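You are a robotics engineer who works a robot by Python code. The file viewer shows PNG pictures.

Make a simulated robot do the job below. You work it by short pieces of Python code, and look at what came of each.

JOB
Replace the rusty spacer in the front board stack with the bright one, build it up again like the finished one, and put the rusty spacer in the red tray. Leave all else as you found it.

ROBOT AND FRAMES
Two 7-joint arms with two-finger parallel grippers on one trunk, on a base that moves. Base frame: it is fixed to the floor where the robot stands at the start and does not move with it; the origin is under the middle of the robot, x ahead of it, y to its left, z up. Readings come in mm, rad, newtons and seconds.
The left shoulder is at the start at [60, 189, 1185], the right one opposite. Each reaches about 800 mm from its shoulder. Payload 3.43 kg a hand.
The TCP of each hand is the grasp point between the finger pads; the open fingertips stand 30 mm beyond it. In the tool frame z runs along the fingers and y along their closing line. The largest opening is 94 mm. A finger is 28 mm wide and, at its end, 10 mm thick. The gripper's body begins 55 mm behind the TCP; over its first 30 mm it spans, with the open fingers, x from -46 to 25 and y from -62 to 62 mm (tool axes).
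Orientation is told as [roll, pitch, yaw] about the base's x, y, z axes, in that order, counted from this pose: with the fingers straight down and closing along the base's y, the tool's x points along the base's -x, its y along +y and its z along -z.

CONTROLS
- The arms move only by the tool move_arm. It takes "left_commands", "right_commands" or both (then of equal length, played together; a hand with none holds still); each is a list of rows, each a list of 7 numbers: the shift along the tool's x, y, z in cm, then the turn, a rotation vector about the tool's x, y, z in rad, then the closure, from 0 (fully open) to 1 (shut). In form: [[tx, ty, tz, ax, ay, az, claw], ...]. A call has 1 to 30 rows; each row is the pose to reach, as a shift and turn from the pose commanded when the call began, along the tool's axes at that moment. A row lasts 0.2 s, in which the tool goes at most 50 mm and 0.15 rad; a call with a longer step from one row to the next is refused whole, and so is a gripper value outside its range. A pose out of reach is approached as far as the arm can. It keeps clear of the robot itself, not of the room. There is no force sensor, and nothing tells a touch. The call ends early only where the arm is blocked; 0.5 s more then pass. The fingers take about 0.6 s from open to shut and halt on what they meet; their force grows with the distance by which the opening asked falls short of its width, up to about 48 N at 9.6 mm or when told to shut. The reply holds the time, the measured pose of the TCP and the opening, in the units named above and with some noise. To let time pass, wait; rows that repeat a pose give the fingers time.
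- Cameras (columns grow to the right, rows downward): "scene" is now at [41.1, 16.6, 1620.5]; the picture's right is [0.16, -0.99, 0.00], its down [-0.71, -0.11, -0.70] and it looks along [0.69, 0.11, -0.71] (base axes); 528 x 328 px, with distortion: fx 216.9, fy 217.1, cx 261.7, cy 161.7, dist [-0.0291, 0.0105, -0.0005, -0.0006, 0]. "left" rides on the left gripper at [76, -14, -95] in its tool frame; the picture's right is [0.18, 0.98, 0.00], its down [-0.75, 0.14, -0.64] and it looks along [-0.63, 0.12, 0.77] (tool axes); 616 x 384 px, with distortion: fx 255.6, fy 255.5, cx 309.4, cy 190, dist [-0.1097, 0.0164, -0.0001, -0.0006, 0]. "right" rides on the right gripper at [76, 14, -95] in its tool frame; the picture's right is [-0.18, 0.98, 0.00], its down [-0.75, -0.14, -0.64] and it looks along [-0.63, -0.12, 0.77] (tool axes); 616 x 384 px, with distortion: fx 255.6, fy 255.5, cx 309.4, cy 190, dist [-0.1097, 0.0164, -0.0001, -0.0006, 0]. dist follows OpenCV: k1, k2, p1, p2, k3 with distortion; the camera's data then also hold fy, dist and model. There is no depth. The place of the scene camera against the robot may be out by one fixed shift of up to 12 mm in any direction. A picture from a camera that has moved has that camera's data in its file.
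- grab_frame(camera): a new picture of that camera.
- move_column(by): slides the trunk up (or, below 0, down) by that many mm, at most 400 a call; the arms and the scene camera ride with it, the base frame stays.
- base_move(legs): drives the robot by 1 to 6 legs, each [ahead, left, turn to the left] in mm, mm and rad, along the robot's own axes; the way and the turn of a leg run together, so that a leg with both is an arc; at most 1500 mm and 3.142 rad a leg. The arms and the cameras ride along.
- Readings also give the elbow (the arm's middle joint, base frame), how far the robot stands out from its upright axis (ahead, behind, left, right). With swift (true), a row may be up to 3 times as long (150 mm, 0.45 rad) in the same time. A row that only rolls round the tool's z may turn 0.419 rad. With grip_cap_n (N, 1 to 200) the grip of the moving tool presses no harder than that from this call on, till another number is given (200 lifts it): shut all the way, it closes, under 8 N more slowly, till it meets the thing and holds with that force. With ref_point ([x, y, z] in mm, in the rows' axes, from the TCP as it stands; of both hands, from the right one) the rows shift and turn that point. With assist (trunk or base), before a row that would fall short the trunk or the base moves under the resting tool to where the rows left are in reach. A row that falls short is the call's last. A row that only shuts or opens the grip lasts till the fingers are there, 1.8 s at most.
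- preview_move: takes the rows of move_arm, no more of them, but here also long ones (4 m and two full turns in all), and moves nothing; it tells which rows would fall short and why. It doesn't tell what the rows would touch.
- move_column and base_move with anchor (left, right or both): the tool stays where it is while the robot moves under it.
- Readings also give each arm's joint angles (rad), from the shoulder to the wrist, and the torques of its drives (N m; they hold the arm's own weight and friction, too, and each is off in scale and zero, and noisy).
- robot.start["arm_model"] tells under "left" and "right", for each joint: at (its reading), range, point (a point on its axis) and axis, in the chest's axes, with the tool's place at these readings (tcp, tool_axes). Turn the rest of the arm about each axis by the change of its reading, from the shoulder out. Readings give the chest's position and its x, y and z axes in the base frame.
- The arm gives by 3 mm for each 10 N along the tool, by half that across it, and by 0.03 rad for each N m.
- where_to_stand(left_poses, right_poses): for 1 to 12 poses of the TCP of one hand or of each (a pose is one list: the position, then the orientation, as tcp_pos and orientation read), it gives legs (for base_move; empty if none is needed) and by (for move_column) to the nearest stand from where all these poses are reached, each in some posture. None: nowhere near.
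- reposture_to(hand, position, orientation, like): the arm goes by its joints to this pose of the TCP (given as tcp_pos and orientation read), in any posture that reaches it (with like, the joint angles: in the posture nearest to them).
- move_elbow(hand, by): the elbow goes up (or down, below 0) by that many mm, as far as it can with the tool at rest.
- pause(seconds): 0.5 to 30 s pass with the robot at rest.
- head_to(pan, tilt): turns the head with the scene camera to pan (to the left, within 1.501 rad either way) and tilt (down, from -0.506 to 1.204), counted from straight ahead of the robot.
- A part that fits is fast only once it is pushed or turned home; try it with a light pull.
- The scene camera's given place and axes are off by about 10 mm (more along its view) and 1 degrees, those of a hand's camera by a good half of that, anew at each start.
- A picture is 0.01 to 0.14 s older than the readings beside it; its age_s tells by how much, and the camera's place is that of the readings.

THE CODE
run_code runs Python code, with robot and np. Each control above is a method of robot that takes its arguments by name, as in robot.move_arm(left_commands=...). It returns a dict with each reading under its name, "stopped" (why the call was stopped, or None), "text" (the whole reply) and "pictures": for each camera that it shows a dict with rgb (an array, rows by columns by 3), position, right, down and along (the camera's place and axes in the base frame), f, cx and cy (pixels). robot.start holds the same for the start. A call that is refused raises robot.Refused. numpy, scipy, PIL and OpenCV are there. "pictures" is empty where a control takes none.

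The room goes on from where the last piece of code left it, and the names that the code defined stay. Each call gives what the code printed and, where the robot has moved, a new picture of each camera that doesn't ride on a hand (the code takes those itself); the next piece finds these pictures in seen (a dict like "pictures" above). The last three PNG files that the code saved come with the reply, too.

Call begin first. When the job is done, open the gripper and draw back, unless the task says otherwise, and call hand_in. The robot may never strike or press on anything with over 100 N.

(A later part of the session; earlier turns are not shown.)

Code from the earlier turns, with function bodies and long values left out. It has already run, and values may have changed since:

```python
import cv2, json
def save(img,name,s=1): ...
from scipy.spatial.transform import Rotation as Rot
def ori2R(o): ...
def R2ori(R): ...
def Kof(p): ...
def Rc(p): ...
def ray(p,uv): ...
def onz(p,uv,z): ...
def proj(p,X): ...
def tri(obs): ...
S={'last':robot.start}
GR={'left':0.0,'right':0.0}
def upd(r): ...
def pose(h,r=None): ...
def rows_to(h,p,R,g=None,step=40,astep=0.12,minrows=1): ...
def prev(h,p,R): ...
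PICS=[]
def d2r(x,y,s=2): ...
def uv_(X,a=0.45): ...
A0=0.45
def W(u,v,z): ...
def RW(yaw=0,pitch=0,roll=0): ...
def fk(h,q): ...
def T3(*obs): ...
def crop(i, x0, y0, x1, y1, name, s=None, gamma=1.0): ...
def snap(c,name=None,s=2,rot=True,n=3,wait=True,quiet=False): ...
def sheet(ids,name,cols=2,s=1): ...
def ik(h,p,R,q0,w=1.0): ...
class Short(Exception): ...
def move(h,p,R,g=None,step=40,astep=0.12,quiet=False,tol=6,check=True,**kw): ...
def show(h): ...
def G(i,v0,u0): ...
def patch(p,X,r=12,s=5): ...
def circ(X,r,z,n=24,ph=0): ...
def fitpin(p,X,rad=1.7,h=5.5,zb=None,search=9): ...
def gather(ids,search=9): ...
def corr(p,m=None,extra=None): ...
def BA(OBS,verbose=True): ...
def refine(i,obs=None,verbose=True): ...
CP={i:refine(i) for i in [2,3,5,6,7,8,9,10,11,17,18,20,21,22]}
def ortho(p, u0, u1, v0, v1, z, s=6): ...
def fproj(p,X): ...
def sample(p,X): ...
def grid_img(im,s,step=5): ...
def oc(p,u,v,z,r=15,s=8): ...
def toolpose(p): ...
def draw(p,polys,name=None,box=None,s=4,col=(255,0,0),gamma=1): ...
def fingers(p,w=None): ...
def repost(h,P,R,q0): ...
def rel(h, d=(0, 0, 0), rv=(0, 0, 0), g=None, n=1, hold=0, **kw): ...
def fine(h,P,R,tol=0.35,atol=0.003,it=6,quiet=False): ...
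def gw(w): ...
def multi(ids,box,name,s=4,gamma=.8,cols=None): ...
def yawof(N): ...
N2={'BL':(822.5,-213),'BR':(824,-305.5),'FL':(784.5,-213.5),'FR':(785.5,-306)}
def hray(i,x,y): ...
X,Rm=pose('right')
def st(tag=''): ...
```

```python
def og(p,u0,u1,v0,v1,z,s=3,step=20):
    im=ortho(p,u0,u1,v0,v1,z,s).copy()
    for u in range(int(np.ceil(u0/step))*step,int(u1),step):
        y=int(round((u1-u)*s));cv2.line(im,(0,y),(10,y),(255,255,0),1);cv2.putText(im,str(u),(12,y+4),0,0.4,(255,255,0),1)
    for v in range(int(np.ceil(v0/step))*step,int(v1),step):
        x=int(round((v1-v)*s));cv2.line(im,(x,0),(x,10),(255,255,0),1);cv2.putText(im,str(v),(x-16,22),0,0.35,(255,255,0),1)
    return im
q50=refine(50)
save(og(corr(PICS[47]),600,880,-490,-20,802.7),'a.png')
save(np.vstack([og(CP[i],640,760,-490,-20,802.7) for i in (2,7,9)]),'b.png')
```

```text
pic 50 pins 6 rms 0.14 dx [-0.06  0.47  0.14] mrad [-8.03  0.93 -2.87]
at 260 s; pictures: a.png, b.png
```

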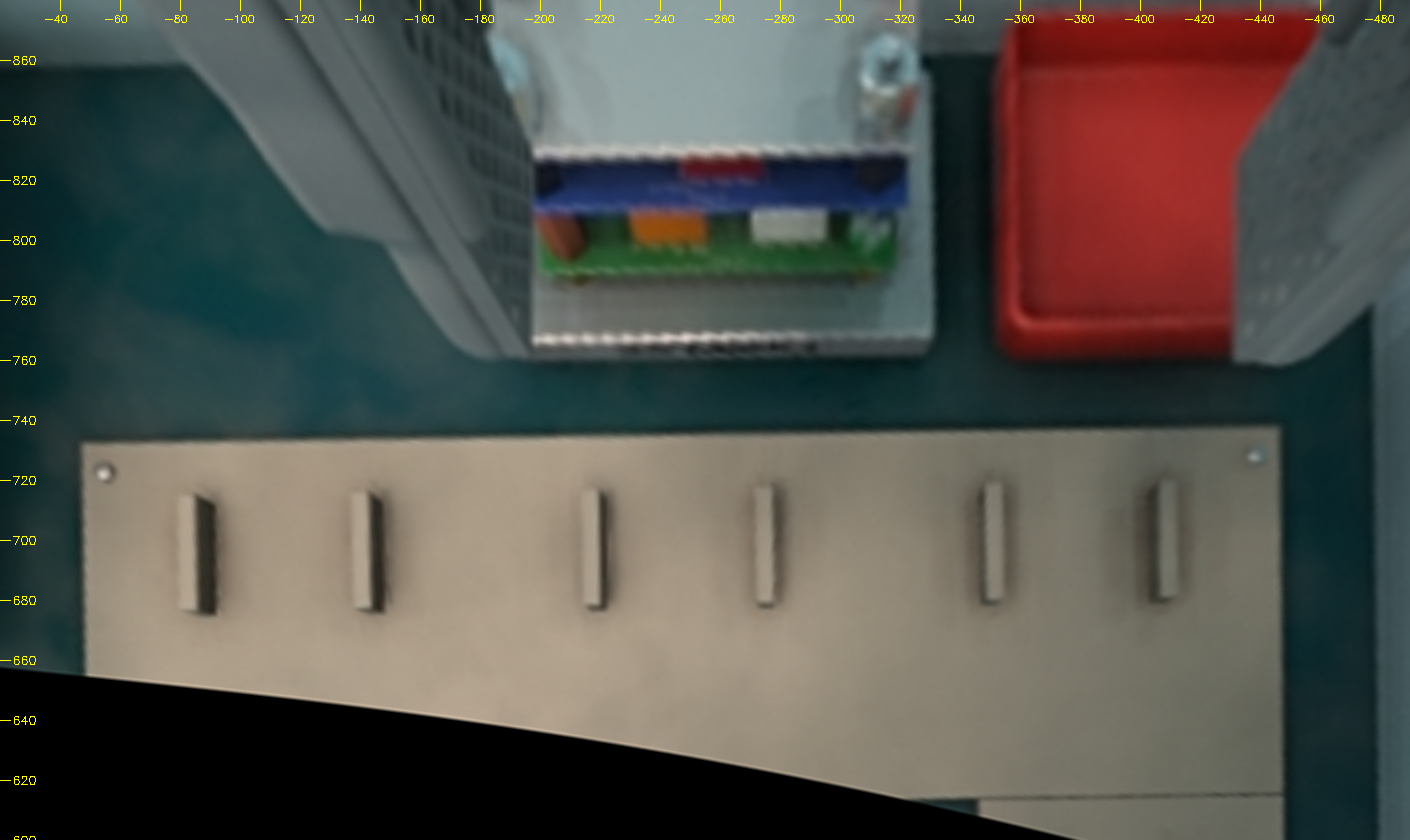

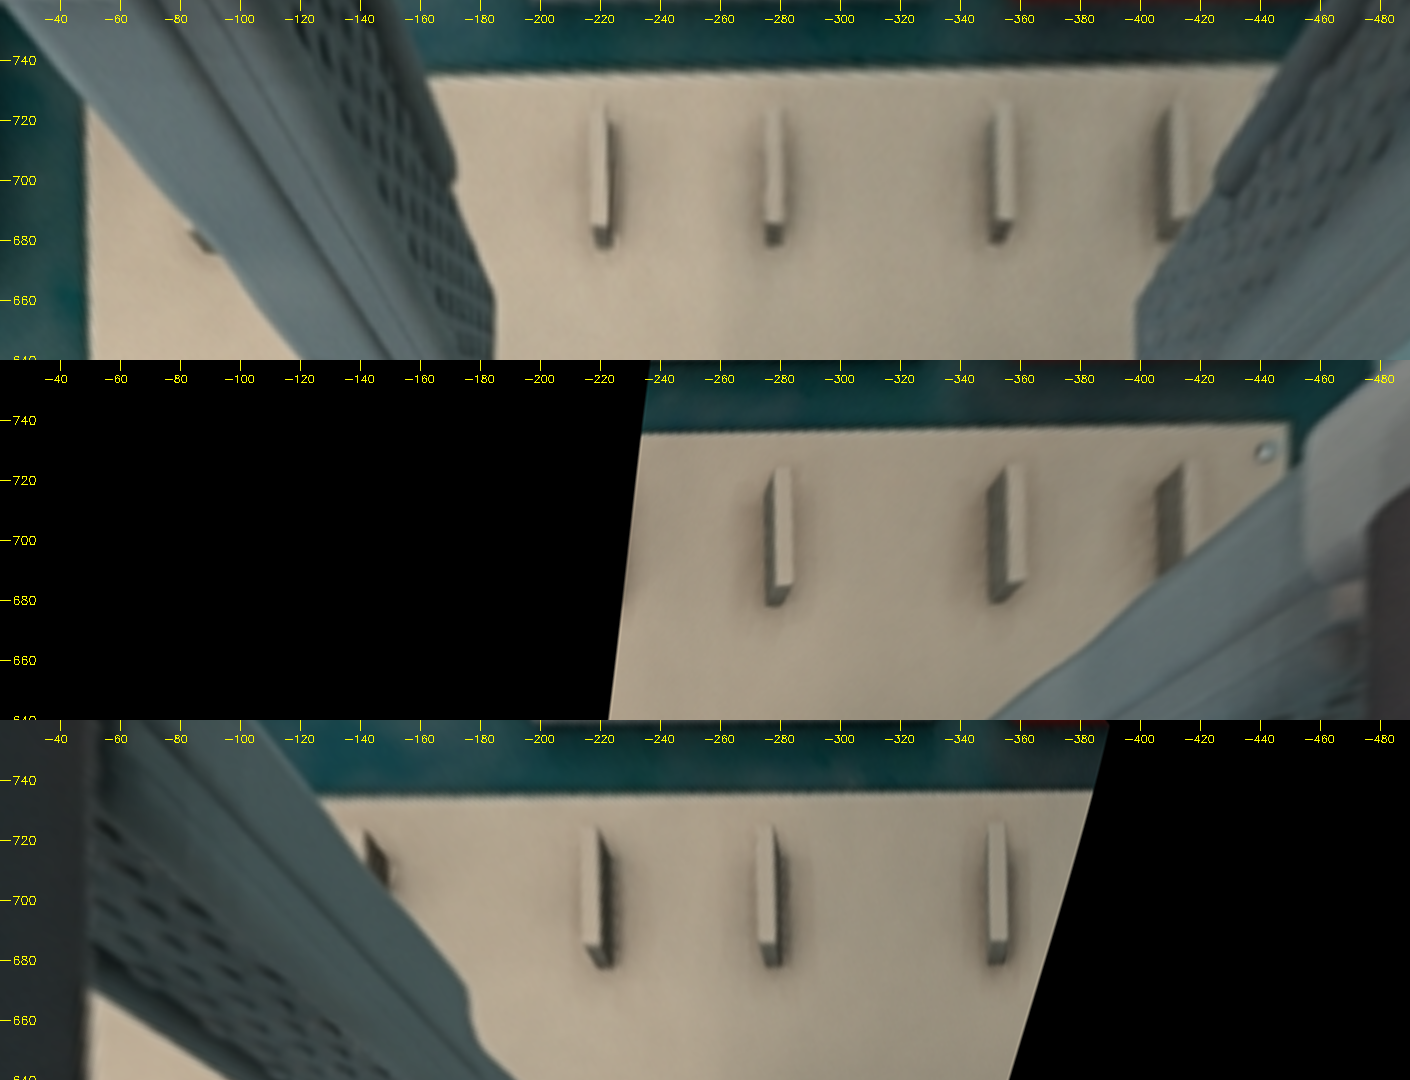

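```python
C2=np.array([804.1,-260.5]);YS=0.013
move('left',W(660,-100,930),RW(-0.8,-0.65),tol=10)
move('right',W(780,-260,955),RW(YS+np.pi/2),g=gw(73))
move('right',W(*C2,945),RW(YS+np.pi/2),step=10);fine('right',W(*C2,945),RW(YS+np.pi/2),it=3,tol=1)
r1=snap('right','b.png')
move('right',W(*C2,882),RW(YS+np.pi/2),step=10);fine('right',W(*C2,882),RW(YS+np.pi/2),it=3,tol=1)
p1=snap('left','a.png');r1=snap('right','c.png');print(S['last']['right_joint torques'])
```

```text
left [ 661.37 -102.47  929.8 ] [-0.002, -0.655, -0.799] w 94.0 q [-0.361, 0.145, 1.075, 1.803, -0.541, -0.555, 0.101] t 261.2 
right [ 781.32 -259.7   952.9 ] [0.003, 0.001, 1.582] w 72.9 q [-0.089, 0.794, 0.096, 1.653, -0.002, 0.599, -1.478] t 264.4 
right [ 804.1  -260.82  946.1 ] [0.0, 0.003, 1.591] w 72.9 q [-0.082, 0.874, 0.072, 1.545, -0.003, 0.648, -1.489] t 265.4 
fine 2 right [ 803.87 -259.93  946.7 ] [-0.001, 0.001, 1.581] w 72.9 q [-0.084, 0.871, 0.073, 1.548, -0.003, 0.644, -1.48] t 266.9 
pic 60 right [ 788.88 -335.32 1040.2 ]
right [ 803.27 -262.09  879.3 ] [-0.002, -0.003, 1.588] w 72.9 q [-0.08, 1.007, 0.12, 1.477, 0.005, 0.532, -1.497] t 269.2 
fine 2 right [ 802.28 -261.38  880.7 ] [0.002, 0.006, 1.579] w 72.9 q [-0.082, 1.005, 0.119, 1.475, -0.01, 0.543, -1.473] t 270.9 
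pic 61 left [567.62 -26.87 959.2 ]
pic 62 right [ 789.49 -337.28  976.4 ]
[-0.7, -16.07, -9.08, -3.92, -0.09, -0.02, -0.02]
at 272 s; pictures: scene, b.png, a.png, c.png
```

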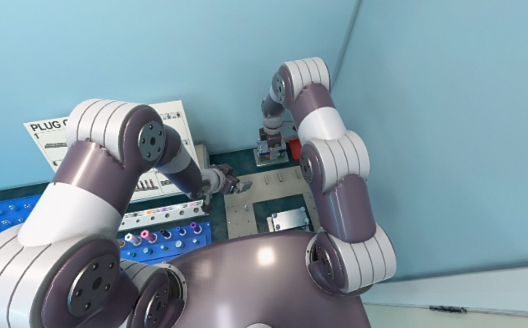

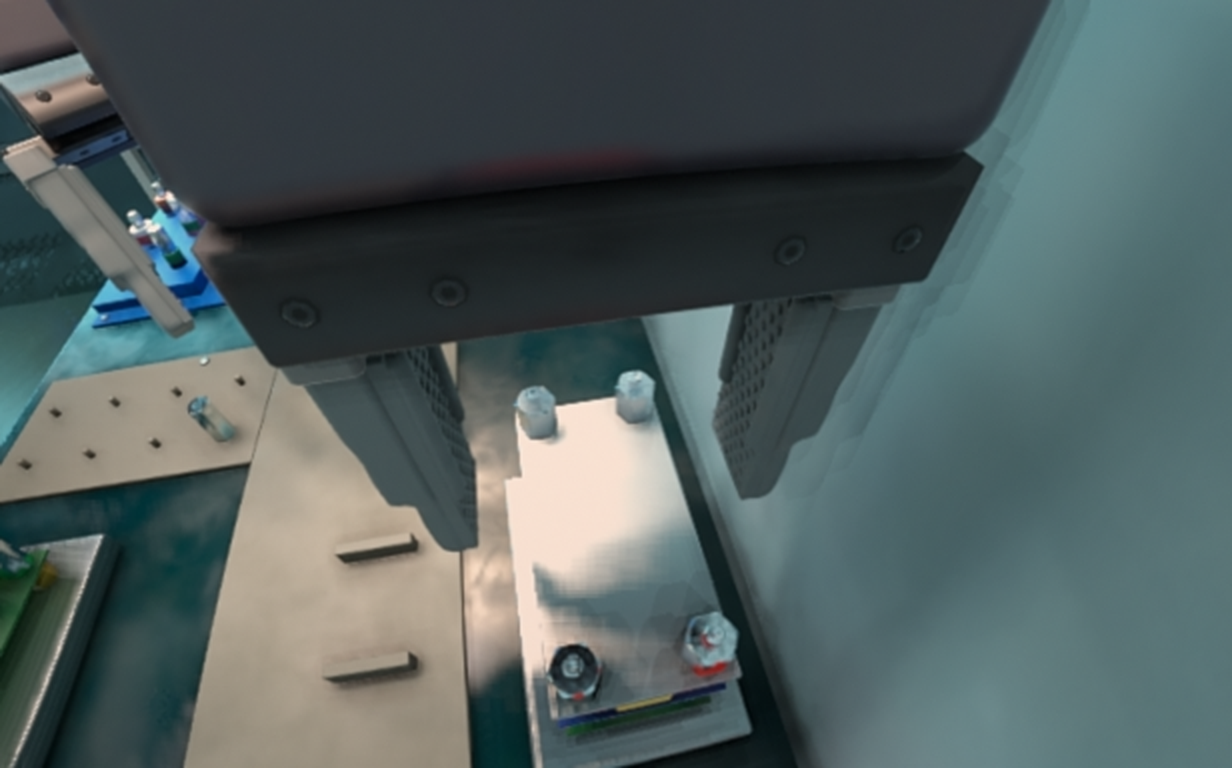

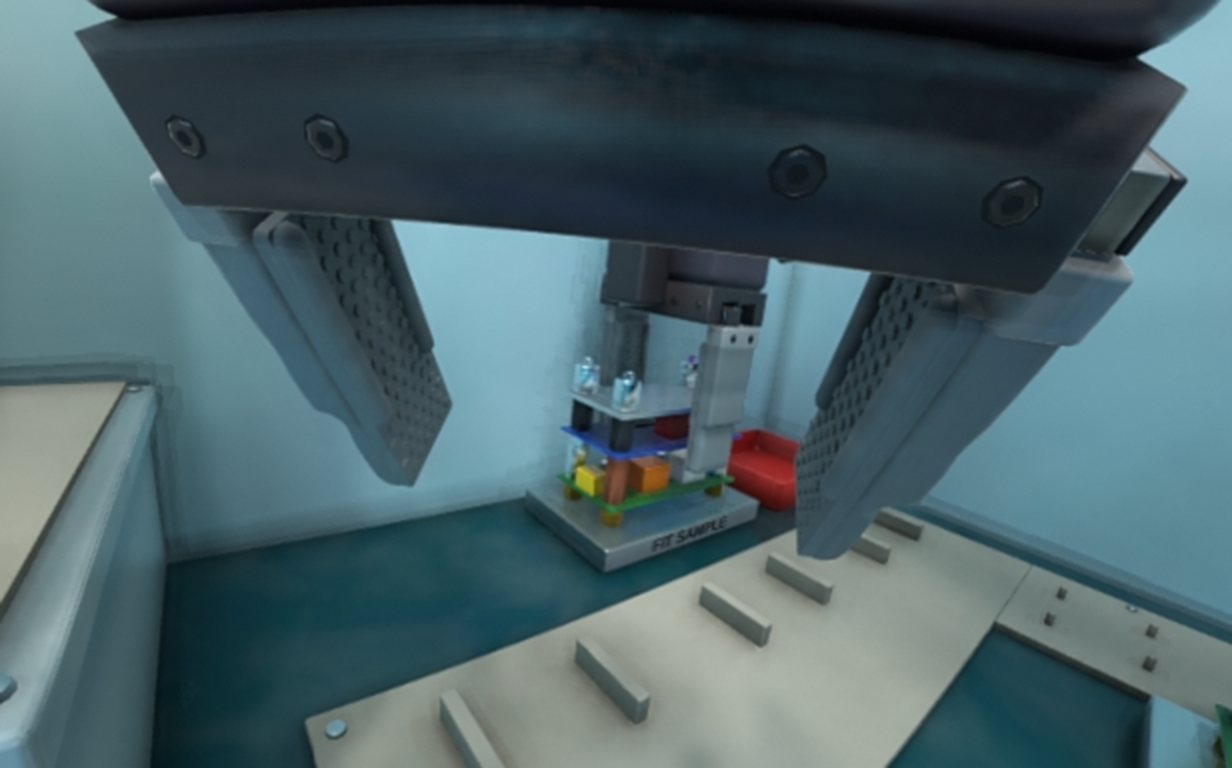

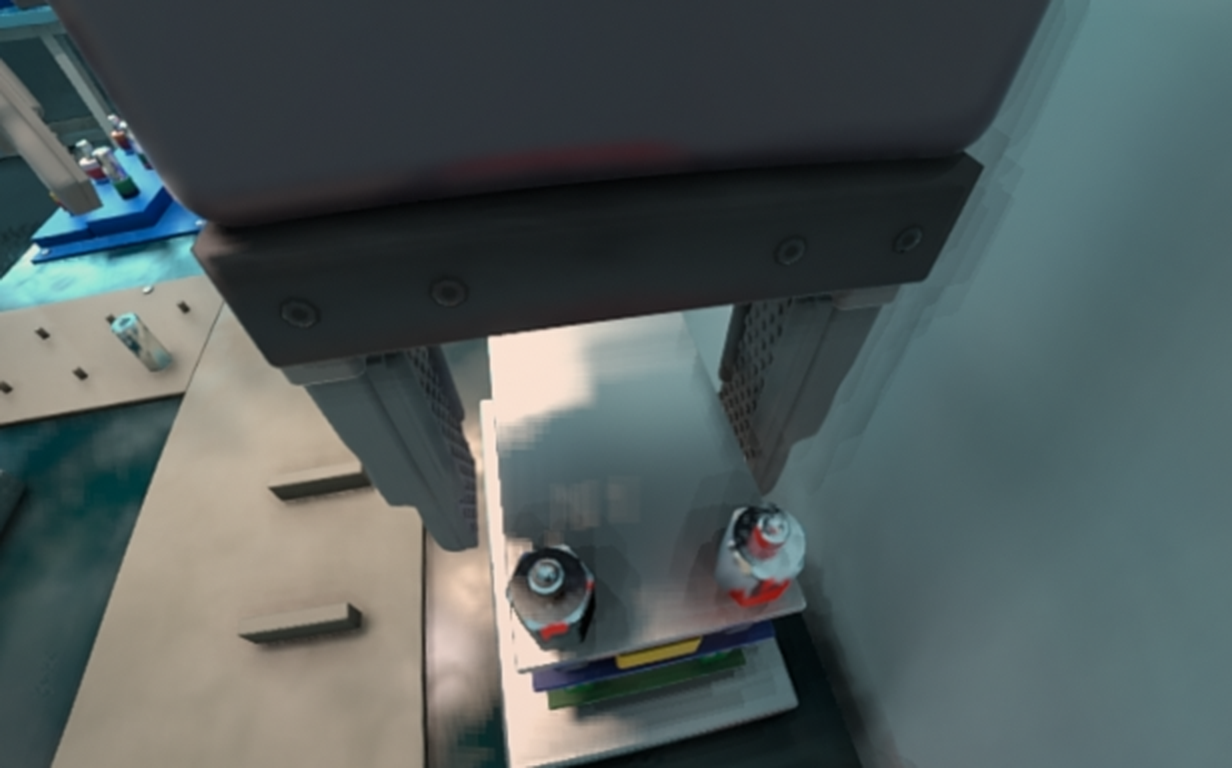

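```python
def tq(): print('   tq',S['last']['right_joint torques'])
rel('right',g=1.0,grip_cap_n=40,hold=2);show('right');tq()
G0=uv_(pose('right')[0])
p1=snap('left')
for k in range(4):
    rel('right',(0,0,2),hold=2);show('right');tq()
    if uv_(pose('right')[0])[2]>G0[2]+2: break
p2=snap('left')
multi([p1['id'],p2['id']],(500,300,780,600),'a.png')
```

```text
right [ 804.74 -261.57  882.4 ] [0.002, 0.005, 1.581] w 59.5 q [-0.08, 1.007, 0.117, 1.471, -0.007, 0.546, -1.478] t 273.1 
   tq [-1.44, -15.21, -7.4, -1.84, 0.38, 0.77, -0.25]
pic 63 left [568.07 -27.09 959.1 ]
right [ 804.25 -261.67  882.6 ] [-0.002, 0.004, 1.58] w 59.5 q [-0.082, 1.0, 0.12, 1.478, -0.01, 0.538, -1.475] t 274.3 
   tq [-1.43, -17.14, -9.23, -2.82, -0.2, 0.85, 0.19]
right [ 804.19 -260.87  881.6 ] [0.0, 0.005, 1.578] w 59.5 q [-0.084, 1.0, 0.12, 1.48, -0.012, 0.539, -1.47] t 275.0 
   tq [-1.6, -19.94, -11.83, -4.07, 0.32, 0.66, -0.19]
right [ 803.27 -261.86  882.3 ] [0.002, 0.004, 1.578] w 59.5 q [-0.084, 0.998, 0.12, 1.48, -0.014, 0.541, -1.47] t 275.7 
   tq [-1.16, -23.04, -15.08, -6.61, -0.04, 0.04, 0.01]
right [ 803.17 -261.37  883.6 ] [0.0, 0.004, 1.578] w 59.5 q [-0.084, 0.993, 0.122, 1.487, -0.014, 0.538, -1.47] t 276.4 
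   tq [-0.9, -23.21, -15.61, -6.9, -0.07, 0.01, -0.02]
pic 64 left [567.71 -26.91 959.  ]
at 277 s; pictures: scene, a.png
```

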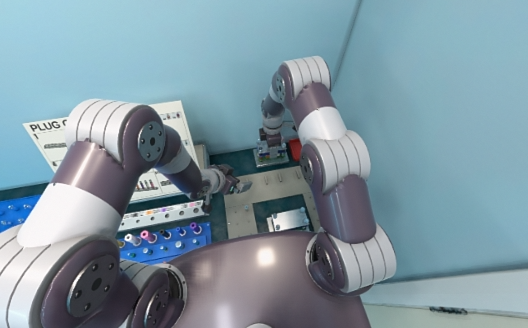

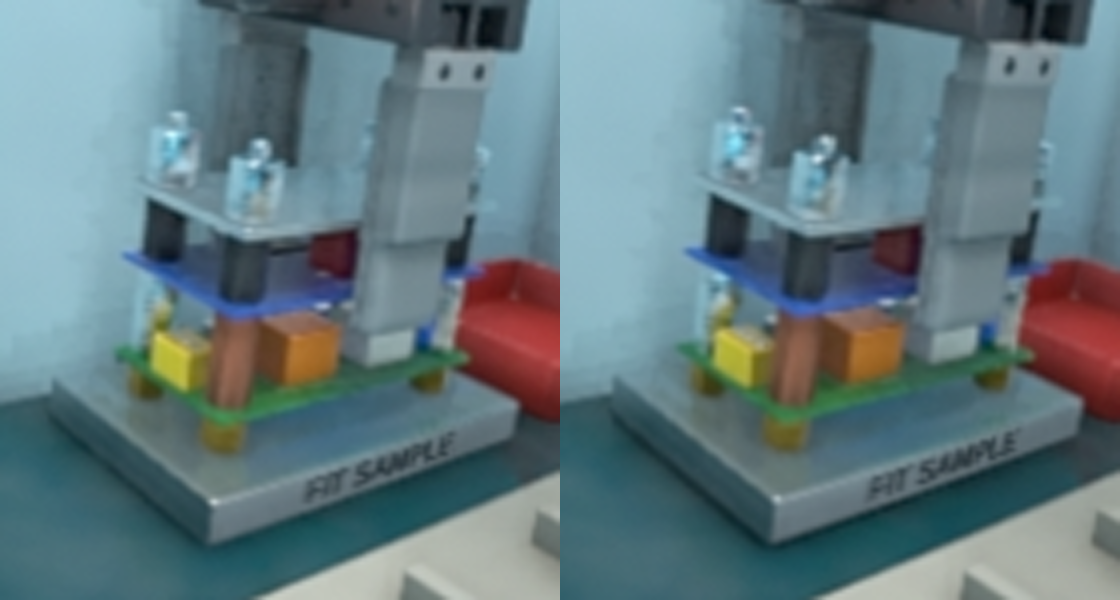

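```python
rel('right',(0,0,1.5),hold=2);show('right');tq()
X=uv_(pose('right')[0])
rel('right',(G0[0]-20-X[0],0,0),n=6,hold=2);show('right');tq()
for k in range(10):
    rel('right',(0,0,-1.5),hold=2);show('right');tq()
    if S['last']['right_joint torques'][2]>-10.3: break
p2=snap('left');multi([p1['id'],p2['id']],(500,300,800,620),'a.png')
```

```text
right [ 802.96 -262.72  885.4 ] [0.0, 0.004, 1.578] w 59.5 q [-0.084, 0.99, 0.12, 1.487, -0.012, 0.541, -1.471] t 277.6 
   tq [-0.78, -23.25, -15.34, -6.84, -0.08, -0.08, -0.01]
right [ 785.73 -261.61  892.4 ] [0.0, 0.004, 1.578] w 59.5 q [-0.087, 0.925, 0.15, 1.569, -0.014, 0.496, -1.464] t 279.3 
   tq [-1.07, -22.51, -14.86, -6.41, -0.08, -0.02, -0.05]
right [ 784.87 -261.08  890.3 ] [0.0, 0.004, 1.578] w 59.5 q [-0.089, 0.927, 0.152, 1.569, -0.014, 0.492, -1.464] t 280.6 
   tq [-0.93, -22.94, -14.49, -6.03, -0.08, -0.06, 0.01]
right [ 784.95 -260.46  889.7 ] [0.0, 0.004, 1.578] w 59.5 q [-0.089, 0.929, 0.154, 1.569, -0.014, 0.487, -1.464] t 281.3 
   tq [-0.76, -23.2, -14.74, -6.02, -0.1, -0.06, -0.03]
right [ 783.98 -261.1   887.  ] [0.0, 0.004, 1.578] w 59.5 q [-0.091, 0.932, 0.155, 1.569, -0.014, 0.483, -1.463] t 282.0 
   tq [-0.64, -23.26, -14.6, -6.22, -0.06, -0.06, -0.01]
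right [ 785.52 -259.51  885.6 ] [0.0, 0.004, 1.578] w 59.5 q [-0.091, 0.937, 0.155, 1.564, -0.014, 0.483, -1.461] t 282.7 
   tq [-0.77, -23.52, -14.55, -5.93, -0.09, -0.08, -0.03]
right [ 785.54 -260.4   882.8 ] [0.0, 0.004, 1.578] w 59.5 q [-0.089, 0.944, 0.155, 1.559, -0.014, 0.48, -1.463] t 283.4 
   tq [-0.79, -23.47, -14.56, -6.02, -0.06, -0.05, -0.01]
right [ 784.69 -260.77  882.3 ] [0.0, 0.004, 1.578] w 59.5 q [-0.087, 0.948, 0.155, 1.555, -0.012, 0.48, -1.466] t 284.1 
   tq [-0.91, -23.25, -14.62, -5.94, -0.19, 0.07, -0.04]
right [ 784.64 -260.64  882.3 ] [0.0, 0.004, 1.578] w 59.5 q [-0.089, 0.948, 0.157, 1.555, -0.012, 0.48, -1.466] t 284.8 
   tq [-1.86, -21.16, -13.04, -5.24, 0.07, 0.13, 0.07]
right [ 785.04 -260.5   882.2 ] [0.004, 0.003, 1.583] w 59.5 q [-0.089, 0.953, 0.154, 1.548, -0.01, 0.489, -1.468] t 285.5 
   tq [-1.79, -18.8, -11.72, -4.88, 0.44, 0.07, -0.07]
right [ 785.18 -260.45  882.1 ] [0.005, 0.003, 1.585] w 59.5 q [-0.089, 0.955, 0.154, 1.545, -0.009, 0.492, -1.473] t 286.2 
   tq [-2.11, -18.04, -10.73, -4.31, 0.08, -0.12, 0.38]
right [ 785.94 -260.49  881.9 ] [0.004, 0.003, 1.584] w 59.5 q [-0.087, 0.955, 0.154, 1.545, -0.007, 0.49, -1.477] t 286.9 
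   tq [-1.45, -15.53, -8.81, -3.17, 0.5, 0.17, -0.15]
pic 65 left [567.35 -26.74 958.9 ]
at 287 s; pictures: scene, a.png
```

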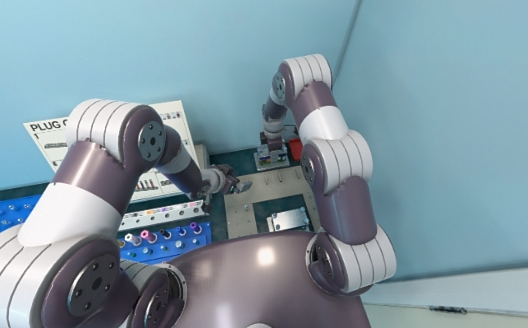

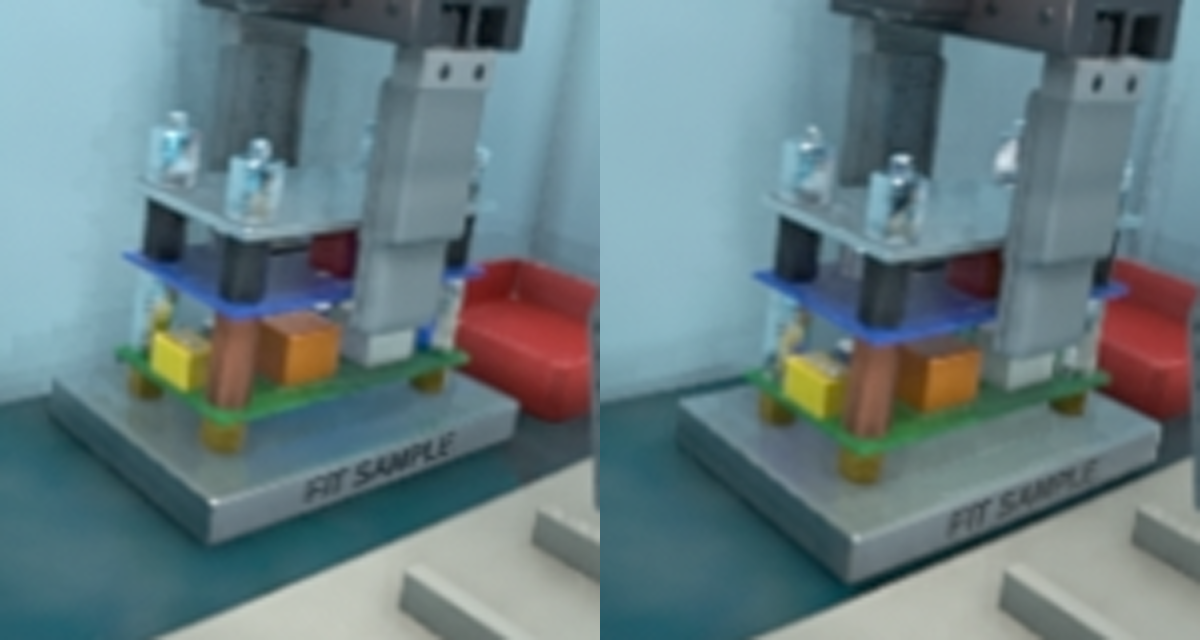

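```python
rel('right',g=gw(74),hold=2);show('right')
X,Rm=pose('right');move('right',X+[0,0,68],Rm,step=15,tol=10)
ids=[]
for (u,v,z,yaw) in [(785,-250,950,1.58),(775,-255,950,0.8),(775,-260,950,0),(775,-265,950,-0.8),(785,-270,950,-1.56)]:
    if yaw<-0.5: move('left',W(580,-40,1000),RW(-0.8,-0.55),tol=12)
    move('right',W(u,v,z),RW(yaw),g=0.0,tol=10);ids.append(snap('right')['id'])
move('right',W(760,-260,955),RW(0),tol=10)
sheet(ids,'a.png')
N3={k:(N2[k][0]-19,N2[k][1]) for k in N2}
save(np.vstack([np.hstack([oc(corr(PICS[i]),*N3[k],899.5) for i in ids]) for k in N3]),'b.png')
```

```text
right [ 785.04 -260.05  875.5 ] [-0.003, 0.005, 1.584] w 74.6 q [-0.089, 0.963, 0.162, 1.545, -0.014, 0.466, -1.47] t 289.0 
right [ 784.7  -261.22  942.3 ] [-0.004, 0.005, 1.584] w 74.6 q [-0.087, 0.808, 0.129, 1.616, -0.01, 0.581, -1.473] t 290.5 
right [ 785.1 -248.2  950.4] [0.004, 0.004, 1.575] w 93.9 q [-0.115, 0.799, 0.12, 1.607, -0.005, 0.62, -1.442] t 291.3 
pic 66 right [ 770.47 -323.32 1046.9 ]
right [ 777.2 -255.6  952. ] [0.004, -0.004, 0.801] w 93.9 q [-0.094, 0.761, 0.148, 1.644, 0.01, 0.585, -0.7] t 293.6 
pic 67 right [ 713.32 -300.93 1047.  ]
right [ 773.25 -261.69  948.2 ] [-0.004, 0.0, -0.004] w 93.9 q [-0.091, 0.754, 0.169, 1.646, -0.007, 0.572, 0.113] t 296.0 
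pic 68 right [ 696.73 -245.61 1044.5 ]
left [ 582.59  -39.32 1001.3 ] [-0.004, -0.55, -0.797] w 94.0 q [-0.215, -0.159, 0.916, 2.276, -0.726, -0.466, 0.143] t 297.8 
right [ 774.01 -264.5   952.4 ] [-0.001, -0.002, -0.8] w 93.9 q [-0.08, 0.731, 0.265, 1.578, 0.0, 0.565, 0.894] t 299.6 
pic 69 right [ 731.24 -198.53 1047.4 ]
left [579.81 -38.42 998.1 ] [0.003, -0.544, -0.802] w 94.0 q [-0.227, -0.168, 0.934, 2.269, -0.698, -0.459, 0.126] t 301.3 
right [ 785.78 -268.63  949.8 ] [0.001, -0.004, -1.565] w 93.9 q [-0.068, 0.766, 0.26, 1.524, -0.005, 0.592, 1.653] t 303.1 
pic 70 right [ 798.55 -191.84 1042.3 ]
right [ 761.01 -262.89  954.1 ] [0.001, 0.0, 0.003] w 93.9 q [-0.089, 0.679, 0.312, 1.614, 0.0, 0.534, 0.099] t 306.8
at 307 s; pictures: scene, a.png, b.png
```

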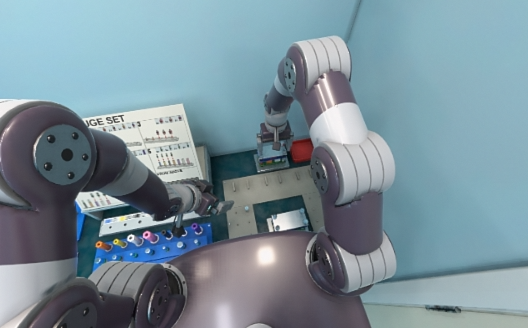

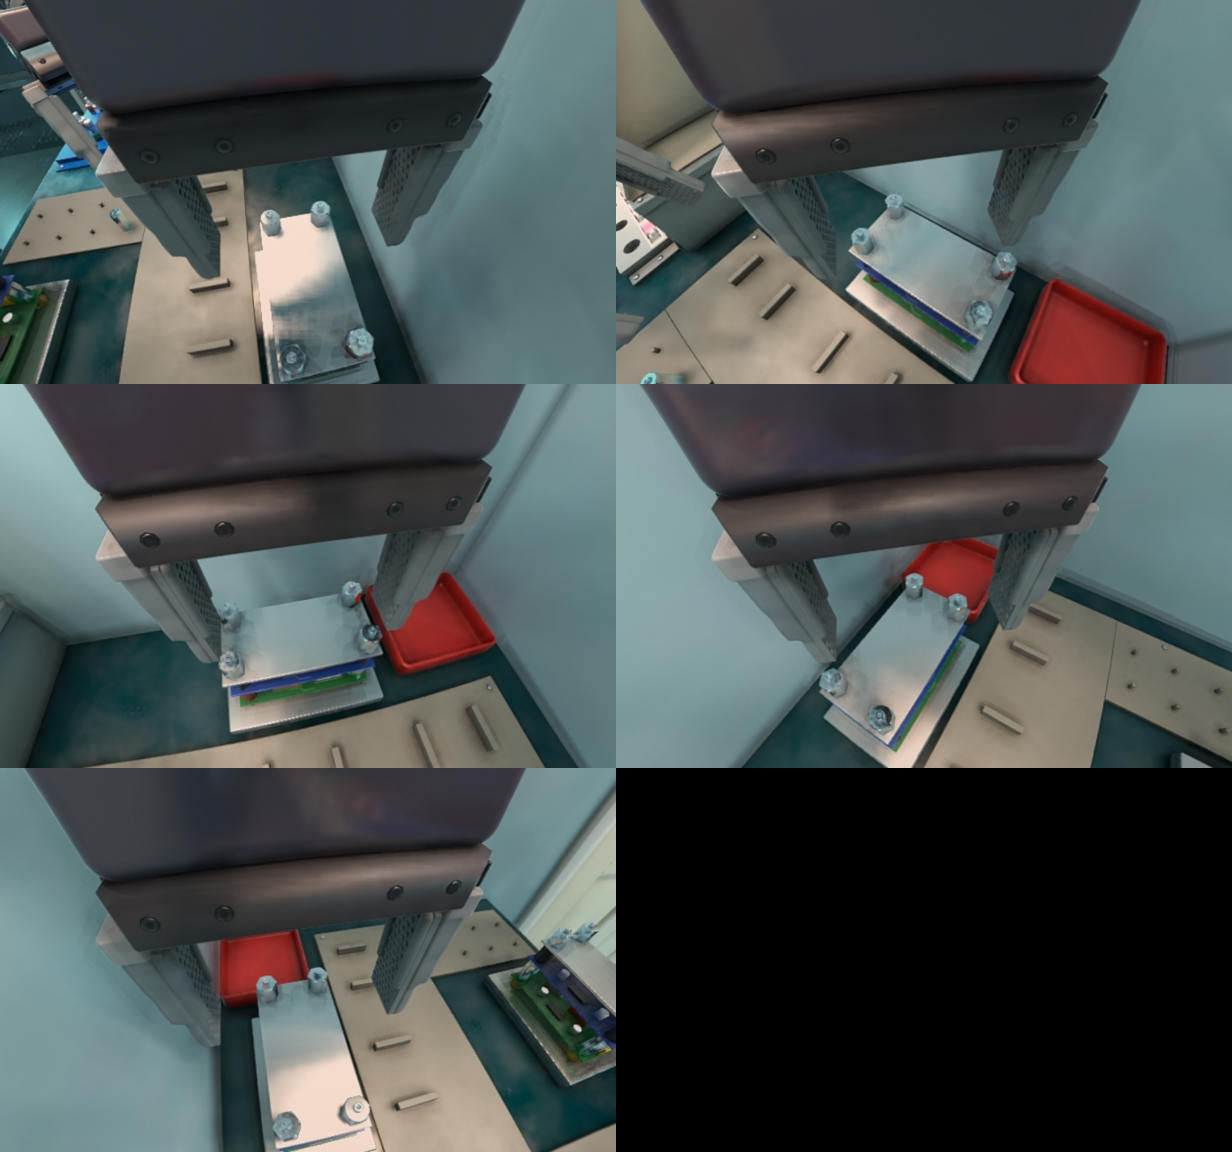

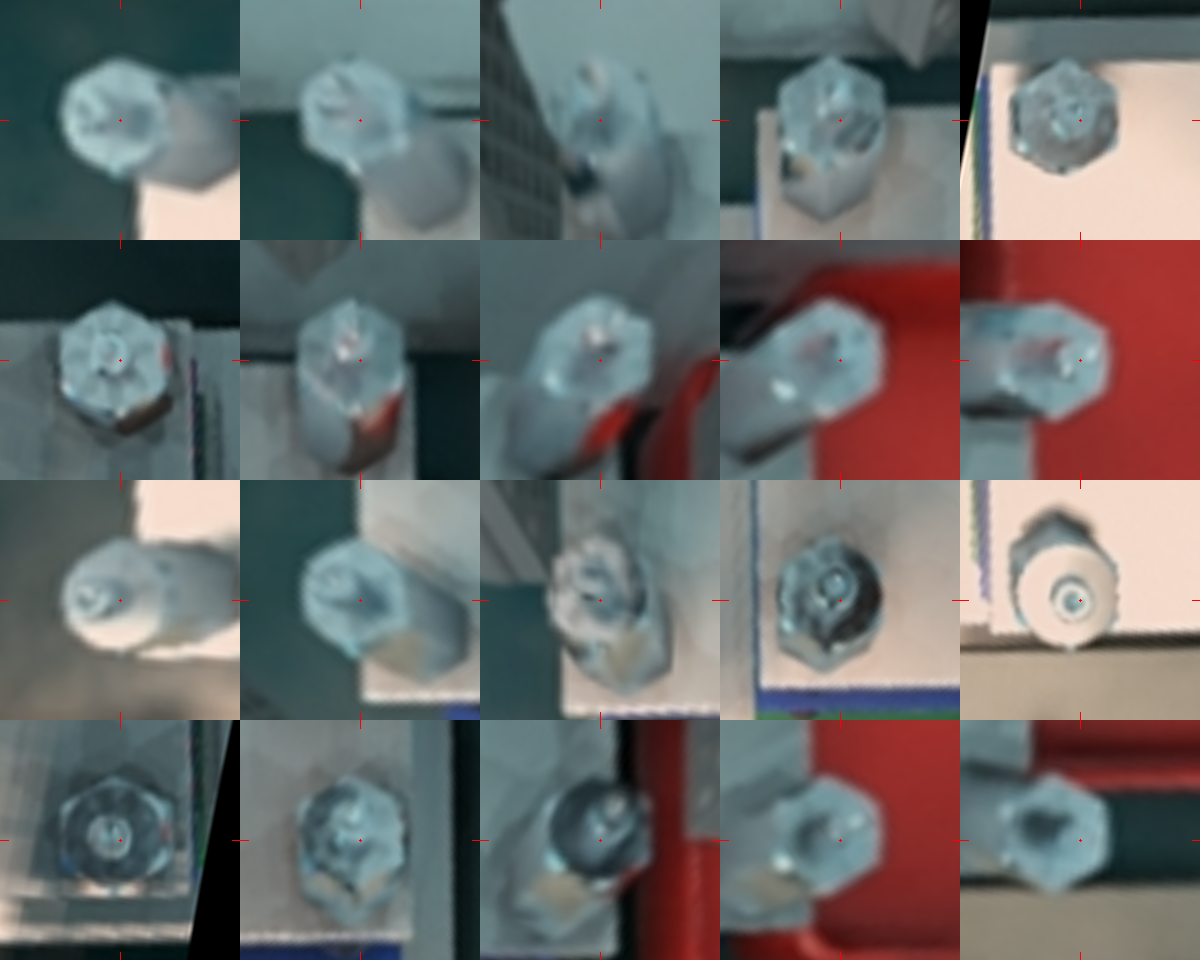

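```python
POST={'BL':np.array([804.0,-212.1]),'BR':np.array([805.0,-304.4]),'FL':np.array([765.8,-212.6]),'FR':np.array([766.5,-305.0])};YS=0.011
CMD={'X':pose('right')[0].copy(),'R':pose('right')[1].copy()}
LOG=[]
def meas():
    X,Rm=pose('right');return uv_(X),R2ori(Rot.from_euler('z',-A0).as_matrix()@Rm)
def cmd(): return uv_(CMD['X']),R2ori(Rot.from_euler('z',-A0).as_matrix()@CMD['R'])
def send(poses,g=None,check=False,**kw):
    g=GR['right'] if g is None else g
    rows=[[*map(float,CMD['R'].T@(X-CMD['X'])/10),*map(float,Rot.from_matrix(CMD['R'].T@R).as_rotvec()),float(g)] for X,R in poses]
    if check:
        t=robot.preview_move(right_commands=rows)['text']
        if 'every row is in reach' not in t: raise Short('preview: '+t)
    r=upd(robot.move_arm(right_commands=rows,**kw));GR['right']=g
    CMD['X'],CMD['R']=np.array(poses[-1][0],float),np.array(poses[-1][1])
    LOG.append((r['t'],*cmd(),*meas(),r['right_gripper_width'],r['right_joint torques'],r['right_joint angles']))
    if r['stopped'] or 'out of reach' in r['text']: raise Short(r['text'])
    if abs(r['right_joint angles'][4])>0.8: raise Short('wrist winding '+str(r['right_joint angles']))
    return r
def go(P=None,yaw=None,g=None,step=25,astep=0.14,hold=0,check=None,tilt=None,smooth=False,**kw):
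    p0,o0=cmd();P=p0 if P is None else np.array(P,float);o1=o0.copy()
    if yaw is not None: o1[2]=yaw
    if tilt is not None: o1[:2]=tilt
    d=np.linalg.norm(P-p0);pure=d<1e-6 and np.allclose(o1[:2],o0[:2])
    n=int(max(1,np.ceil(d/step),np.ceil(np.linalg.norm(o1-o0)/astep)))
    fr=np.arange(1,n+1)/n
    if smooth and n>1: fr=np.r_[fr[:-1],1-0.3/n,1-0.08/n,1]
    ps=[(W(*(p0+(P-p0)*f)),RW(*(o0+(o1-o0)*f)[::-1])) for f in fr];ps+=ps[-1:]*hold
    if check is None: check=d>15
    r=None
    # split so that no call turns by more than 2.6 rad or has over 30 rows
    m=int(max(np.ceil(len(ps)/30),np.ceil(abs(o1[2]-o0[2])/2.6),1))
    for ch in np.array_split(np.arange(len(ps)),m): r=send([ps[i] for i in ch],g,check=check,**kw)
    return r
def st(tag=''):
    (p,o),(pc,oc_)=meas(),cmd();r=S['last']
    print(f"{tag} m[{p[0]:.1f} {p[1]:.1f} {p[2]:.1f}] o[{o[0]*1e3:.0f} {o[1]*1e3:.0f} {o[2]:.3f}] m-c[{(p-pc)[0]:.1f} {(p-pc)[1]:.1f} {(p-pc)[2]:.1f} {(o-oc_)[2]*1e3:.0f}] w{r['right_gripper_width']} tq{r['right_joint torques']}")
def rebias(n=8,amp=2.0):
    p0,o0=cmd();E=[];rng=np.random.default_rng(len(LOG))
    for k in range(n):
        go(p0+(rng.uniform(-amp,amp,3) if k<n-1 else 0),yaw=o0[2]+(rng.uniform(-.02,.02) if k<n-1 else 0),hold=2)
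        X,Rm=pose('right');E.append(np.r_[X-CMD['X'],Rot.from_matrix(Rm@CMD['R'].T).as_rotvec()])
    E=np.array(E);b=E.mean(0);print('bias',uv_(b[:3]),b[3:]*1e3,'sd',E.std(0)[:3],E.std(0)[3:]*1e3)
    CMD['X']=CMD['X']+b[:3];CMD['R']=Rot.from_rotvec(b[3:]).as_matrix()@CMD['R']
rebias(10);go([766,-230,955],yaw=0,tilt=(0,0));rebias(10);go([766,-230,955],yaw=0,tilt=(0,0))
for k in POST:
    go([*POST[k],950],yaw=0,tilt=(0,0),smooth=True,hold=1);st(k)
```

```text
bias [-0.3   1.65  0.05] [-1.9  -0.92 -0.8 ] sd [0.64 0.99 0.75] [1.75 1.78 3.06]
bias [-0.86  0.89  0.3 ] [ 6.02  0.21 -1.97] sd [0.91 0.68 0.49] [0.85 2.96 2.71]
BL m[803.3 -213.3 950.7] o[-2 1 0.000] m-c[-0.7 -1.2 0.7 0] w93.9 tq[-0.87, -15.54, -9.65, -4.02, -0.03, -0.11, -0.02]
BR m[805.1 -305.9 949.6] o[-2 1 0.000] m-c[0.1 -1.5 -0.4 0] w93.9 tq[-1.0, -15.29, -9.47, -4.28, -0.14, -0.08, 0.03]
FL m[766.1 -212.7 948.0] o[-2 0 -0.000] m-c[0.3 -0.1 -2.0 -0] w93.9 tq[-0.23, -14.45, -9.12, -3.77, 0.0, -0.04, -0.04]
FR m[765.8 -304.3 950.2] o[-2 1 0.000] m-c[-0.7 0.7 0.2 0] w93.9 tq[-0.88, -14.25, -8.91, -3.39, -0.14, -0.02, 0.06]
at 329 s; pictures: scene
```

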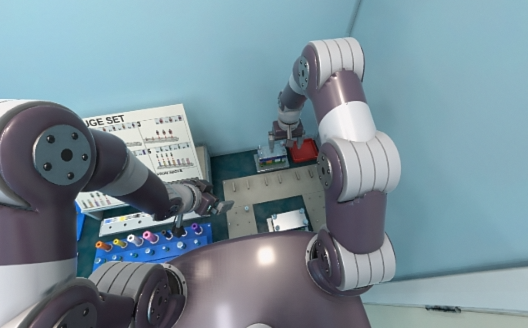

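```python
RNG=np.random.default_rng(1)
def settle(P,yaw=None,tol=0.5,ztol=1.5,it=14,quiet=False,ytol=0.02):
    # re-approach until the MEASURED pose is on target
    P=np.array(P,float);yaw=cmd()[1][2] if yaw is None else yaw;off=np.zeros(3);best=None
    for k in range(it):
        p,o=meas();e=P-p
        if np.linalg.norm(e[:2])<tol and abs(e[2])<ztol and abs(o[2]-yaw)<ytol: break
        pc=cmd()[0]
        tgt=pc+0.45*e; tgt=P+np.clip(tgt-P,-1.8,1.8)
        go(tgt,yaw=yaw,hold=1)
    if not quiet: st(f'settle{k}')
    return k<it-1
move('left',W(650,-95,925),RW(-0.85,-0.65),tol=12)
go([*POST['FL'],950],yaw=YS-2.094,g=gw(23),tilt=(0,0),hold=1)
go([*POST['FL'],918.5],step=8,hold=1);settle([*POST['FL'],918.5])
go(g=1.0,grip_cap_n=15,hold=1);st('closed')
p1=snap('left');r1=snap('right')
for k in range(4):
    go(yaw=cmd()[1][2]+1.047,astep=0.15,hold=1);st('turn')
p2=snap('left');r2=snap('right')
multi([p1['id'],p2['id']],(520,300,800,620),'a.png');multi([r1['id'],r2['id']],(500,350,720,600),'b.png',s=5)
```

```text
left [652.81 -94.9  926.5 ] [-0.005, -0.651, -0.848] w 94.0 q [-0.319, 0.267, 1.025, 1.829, -0.565, -0.635, 0.023] t 329.6 
settle13 m[766.0 -212.2 917.3] o[1 -4 -2.079] m-c[-0.1 -1.4 -0.6 4] w22.9 tq[-0.87, -14.82, -8.99, -3.66, -0.08, -0.1, 0.02]
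closed m[765.9 -212.7 917.7] o[3 -6 -2.085] m-c[-0.2 -1.9 -0.2 -2] w12.6 tq[-1.29, -14.78, -9.24, -3.69, -0.01, 0.0, 0.02]
pic 71 left [565.   -14.83 954.8 ]
pic 72 right [ 816.47 -151.3  1012.6 ]
turn m[764.4 -211.9 918.3] o[-1 -3 -1.031] m-c[-1.7 -1.1 0.4 5] w12.6 tq[-0.72, -15.47, -10.18, -4.86, -0.21, -0.59, -0.08]
turn m[764.9 -213.5 917.6] o[-4 8 0.017] m-c[-1.2 -2.7 -0.3 6] w12.6 tq[-2.46, -14.61, -10.8, -6.08, 0.32, -1.35, 0.02]
turn m[767.1 -214.1 918.2] o[3 5 1.061] m-c[1.0 -3.3 0.3 3] w12.6 tq[-2.33, -14.67, -9.93, -5.06, 0.44, -1.02, -0.05]
turn m[767.4 -214.5 918.7] o[4 2 2.111] m-c[1.3 -3.7 0.8 6] w12.6 tq[-2.84, -14.47, -9.44, -4.04, 0.6, -0.64, 0.01]
pic 73 left [563.08 -15.12 954.4 ]
pic 74 right [ 793.4  -286.42 1012.3 ]
at 352 s; pictures: scene, a.png, b.png
```

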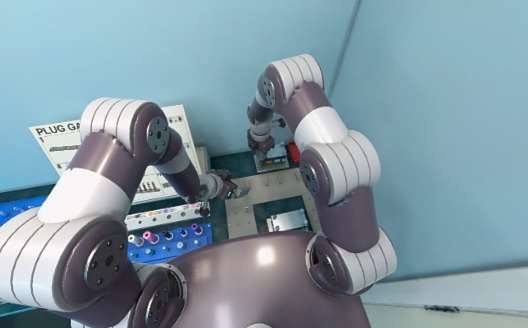

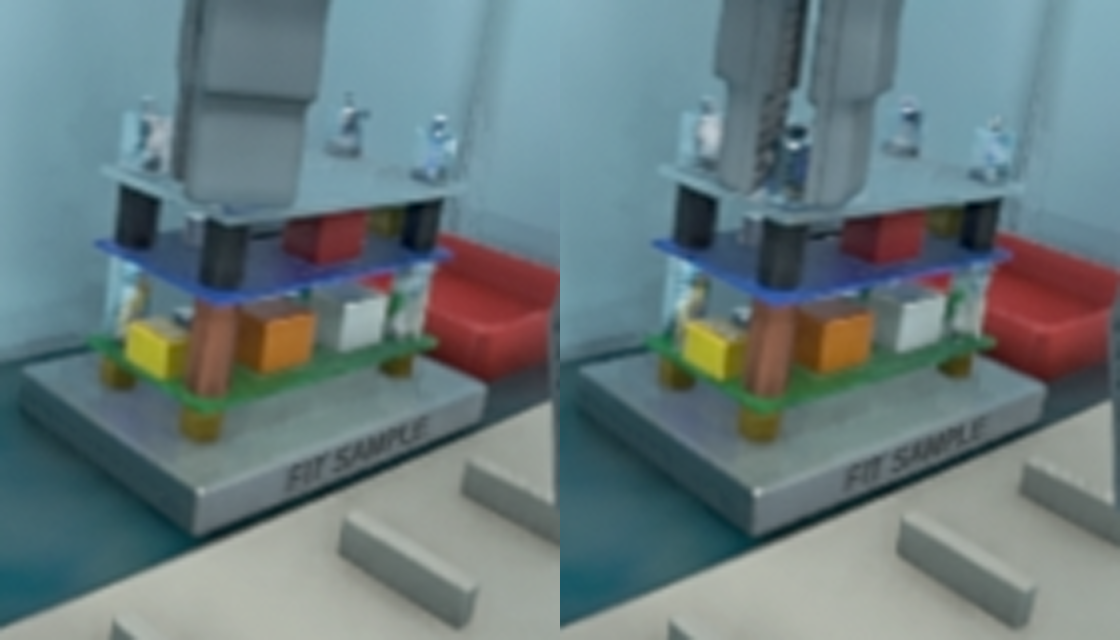

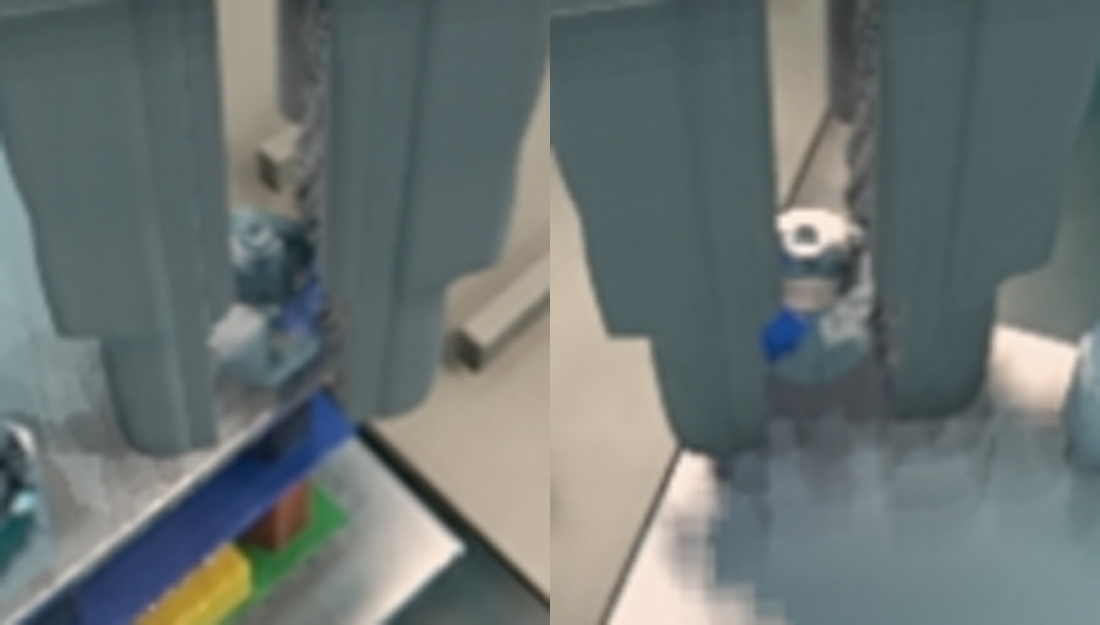

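```python
def fitcircle(L):
    A=[];b=[]
    for l in L:
        p,o=l[3],l[4];y=o[2];Rm=ori2R(o);q=p+Rm@[0,0,27]
        A+=[[1,0,-np.cos(y),np.sin(y)],[0,1,-np.sin(y),-np.cos(y)]];b+=[q[0],q[1]]
    A=np.array(A);x=np.linalg.lstsq(A,np.array(b),rcond=None)[0];print('centre',x[:2],'nut in hand (fwd,left)',x[2:],'res',A@x-b);return x
fitcircle(LOG[-5:])
p=meas()[0];go([766.8,-213.3,p[2]+2.5],hold=2);st('pull')
go([766.8,-213.3,p[2]+3.5],hold=2);st('pull')
go([766.8,-213.3,p[2]+0.5],hold=2);st('relax')
```

```text
centre [ 766.09 -213.35] nut in hand (fwd,left) [1.16 0.59] res [ 0.24  0.85  0.54 -0.68  0.3  -0.3  -0.97 -0.47 -0.12  0.6 ]
pull m[767.7 -214.5 918.7] o[4 -1 2.109] m-c[0.9 -1.2 -2.5 4] w12.6 tq[-0.23, -18.46, -12.52, -5.62, -0.1, -0.26, 0.01]
pull m[766.7 -213.7 917.6] o[0 -1 2.105] m-c[-0.1 -0.4 -4.6 -0] w12.6 tq[-0.74, -19.42, -12.56, -5.07, -0.2, -0.11, 0.04]
relax m[766.7 -213.4 917.3] o[0 1 2.105] m-c[-0.1 -0.1 -1.9 -0] w12.6 tq[-0.39, -17.43, -11.33, -4.66, -0.18, -0.18, -0.03]
at 354 s; pictures: scene
```

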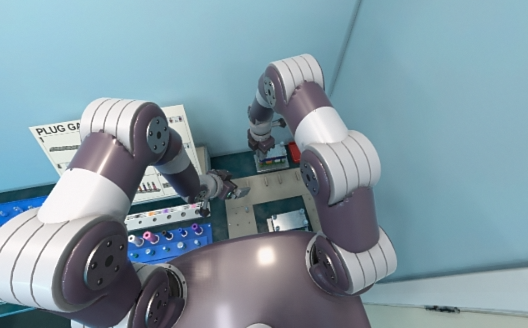

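```python
def regrip(k,z,yaw,cap=15,tol=0.8):
    go(g=gw(23),hold=1)
    go([*POST[k],z],hold=0)
    go(yaw=yaw,astep=0.3,hold=1)
    settle([*POST[k],z],tol=tol,it=6,quiet=True)
    go(g=1.0,grip_cap_n=cap,hold=1)
def turn(k,yaw1,dz=0.,n=None):
    p,o=meas();y0=cmd()[1][2]
    n=n or int(np.ceil(abs(yaw1-y0)/1.1));z0=p[2]
    go([*(0.5*(p[:2]+POST[k])),z0+0.3*dz],hold=0)
    for j in range(1,n+1):
        p=meas()[0]
        go([*(0.5*(p[:2]+POST[k])),p[2]+dz],yaw=y0+(yaw1-y0)*j/n,astep=0.15,hold=0)
def pulltest(k,d=4.0):
    p=meas()[0];go([*p[:2],p[2]+d],step=2,hold=2);z=meas()[0][2];free=z-p[2]>2.5
    if not free: go([*p[:2],p[2]],hold=1)
    return free
TURNS={'FL':4.188}
ids=[]
for s in range(3):
    regrip('FL',918.5+s,YS-2.094);st('closed')
    turn('FL',YS+2.094,dz=1.0);TURNS['FL']+=4.188;st('turned')
    ids.append(snap('left',quiet=True)['id'])
    if pulltest('FL'): print('FREE');break
multi([73]+ids,(560,340,700,460),'a.png',s=5);st()
```

```text
closed m[767.2 -212.9 918.6] o[2 -3 -2.083] m-c[1.9 -1.6 -0.3 0] w12.8 tq[-1.59, -14.29, -8.53, -2.89, 0.1, 0.53, 0.05]
turned m[766.3 -212.0 920.2] o[-1 -1 2.114] m-c[-0.2 0.8 -0.2 9] w12.8 tq[0.52, -15.97, -10.37, -4.35, -0.48, -0.21, -0.03]
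closed m[767.4 -213.0 919.9] o[7 1 -2.081] m-c[1.4 -0.8 0.1 2] w12.4 tq[-1.97, -12.93, -7.12, -1.95, 0.24, 0.78, 0.03]
turned m[766.7 -212.0 920.3] o[1 1 2.110] m-c[0.3 0.2 -0.8 5] w12.3 tq[0.34, -15.48, -10.03, -3.61, -0.6, 0.32, 0.0]
closed m[765.3 -214.4 920.8] o[4 -4 -2.086] m-c[-0.5 -1.8 0.3 -3] w12.8 tq[-0.91, -13.45, -8.67, -3.68, 0.08, -0.16, -0.06]
turned m[764.8 -212.5 920.8] o[0 0 2.112] m-c[-1.4 -0.6 -2.1 7] w12.9 tq[1.45, -15.88, -9.74, -3.88, -0.69, -0.05, -0.03]
 m[763.8 -213.2 921.6] o[-5 1 2.111] m-c[-1.0 -0.7 0.8 6] w12.8 tq[0.08, -12.14, -7.68, -2.83, -0.3, 0.22, -0.06]
at 404 s; pictures: scene, a.png
```

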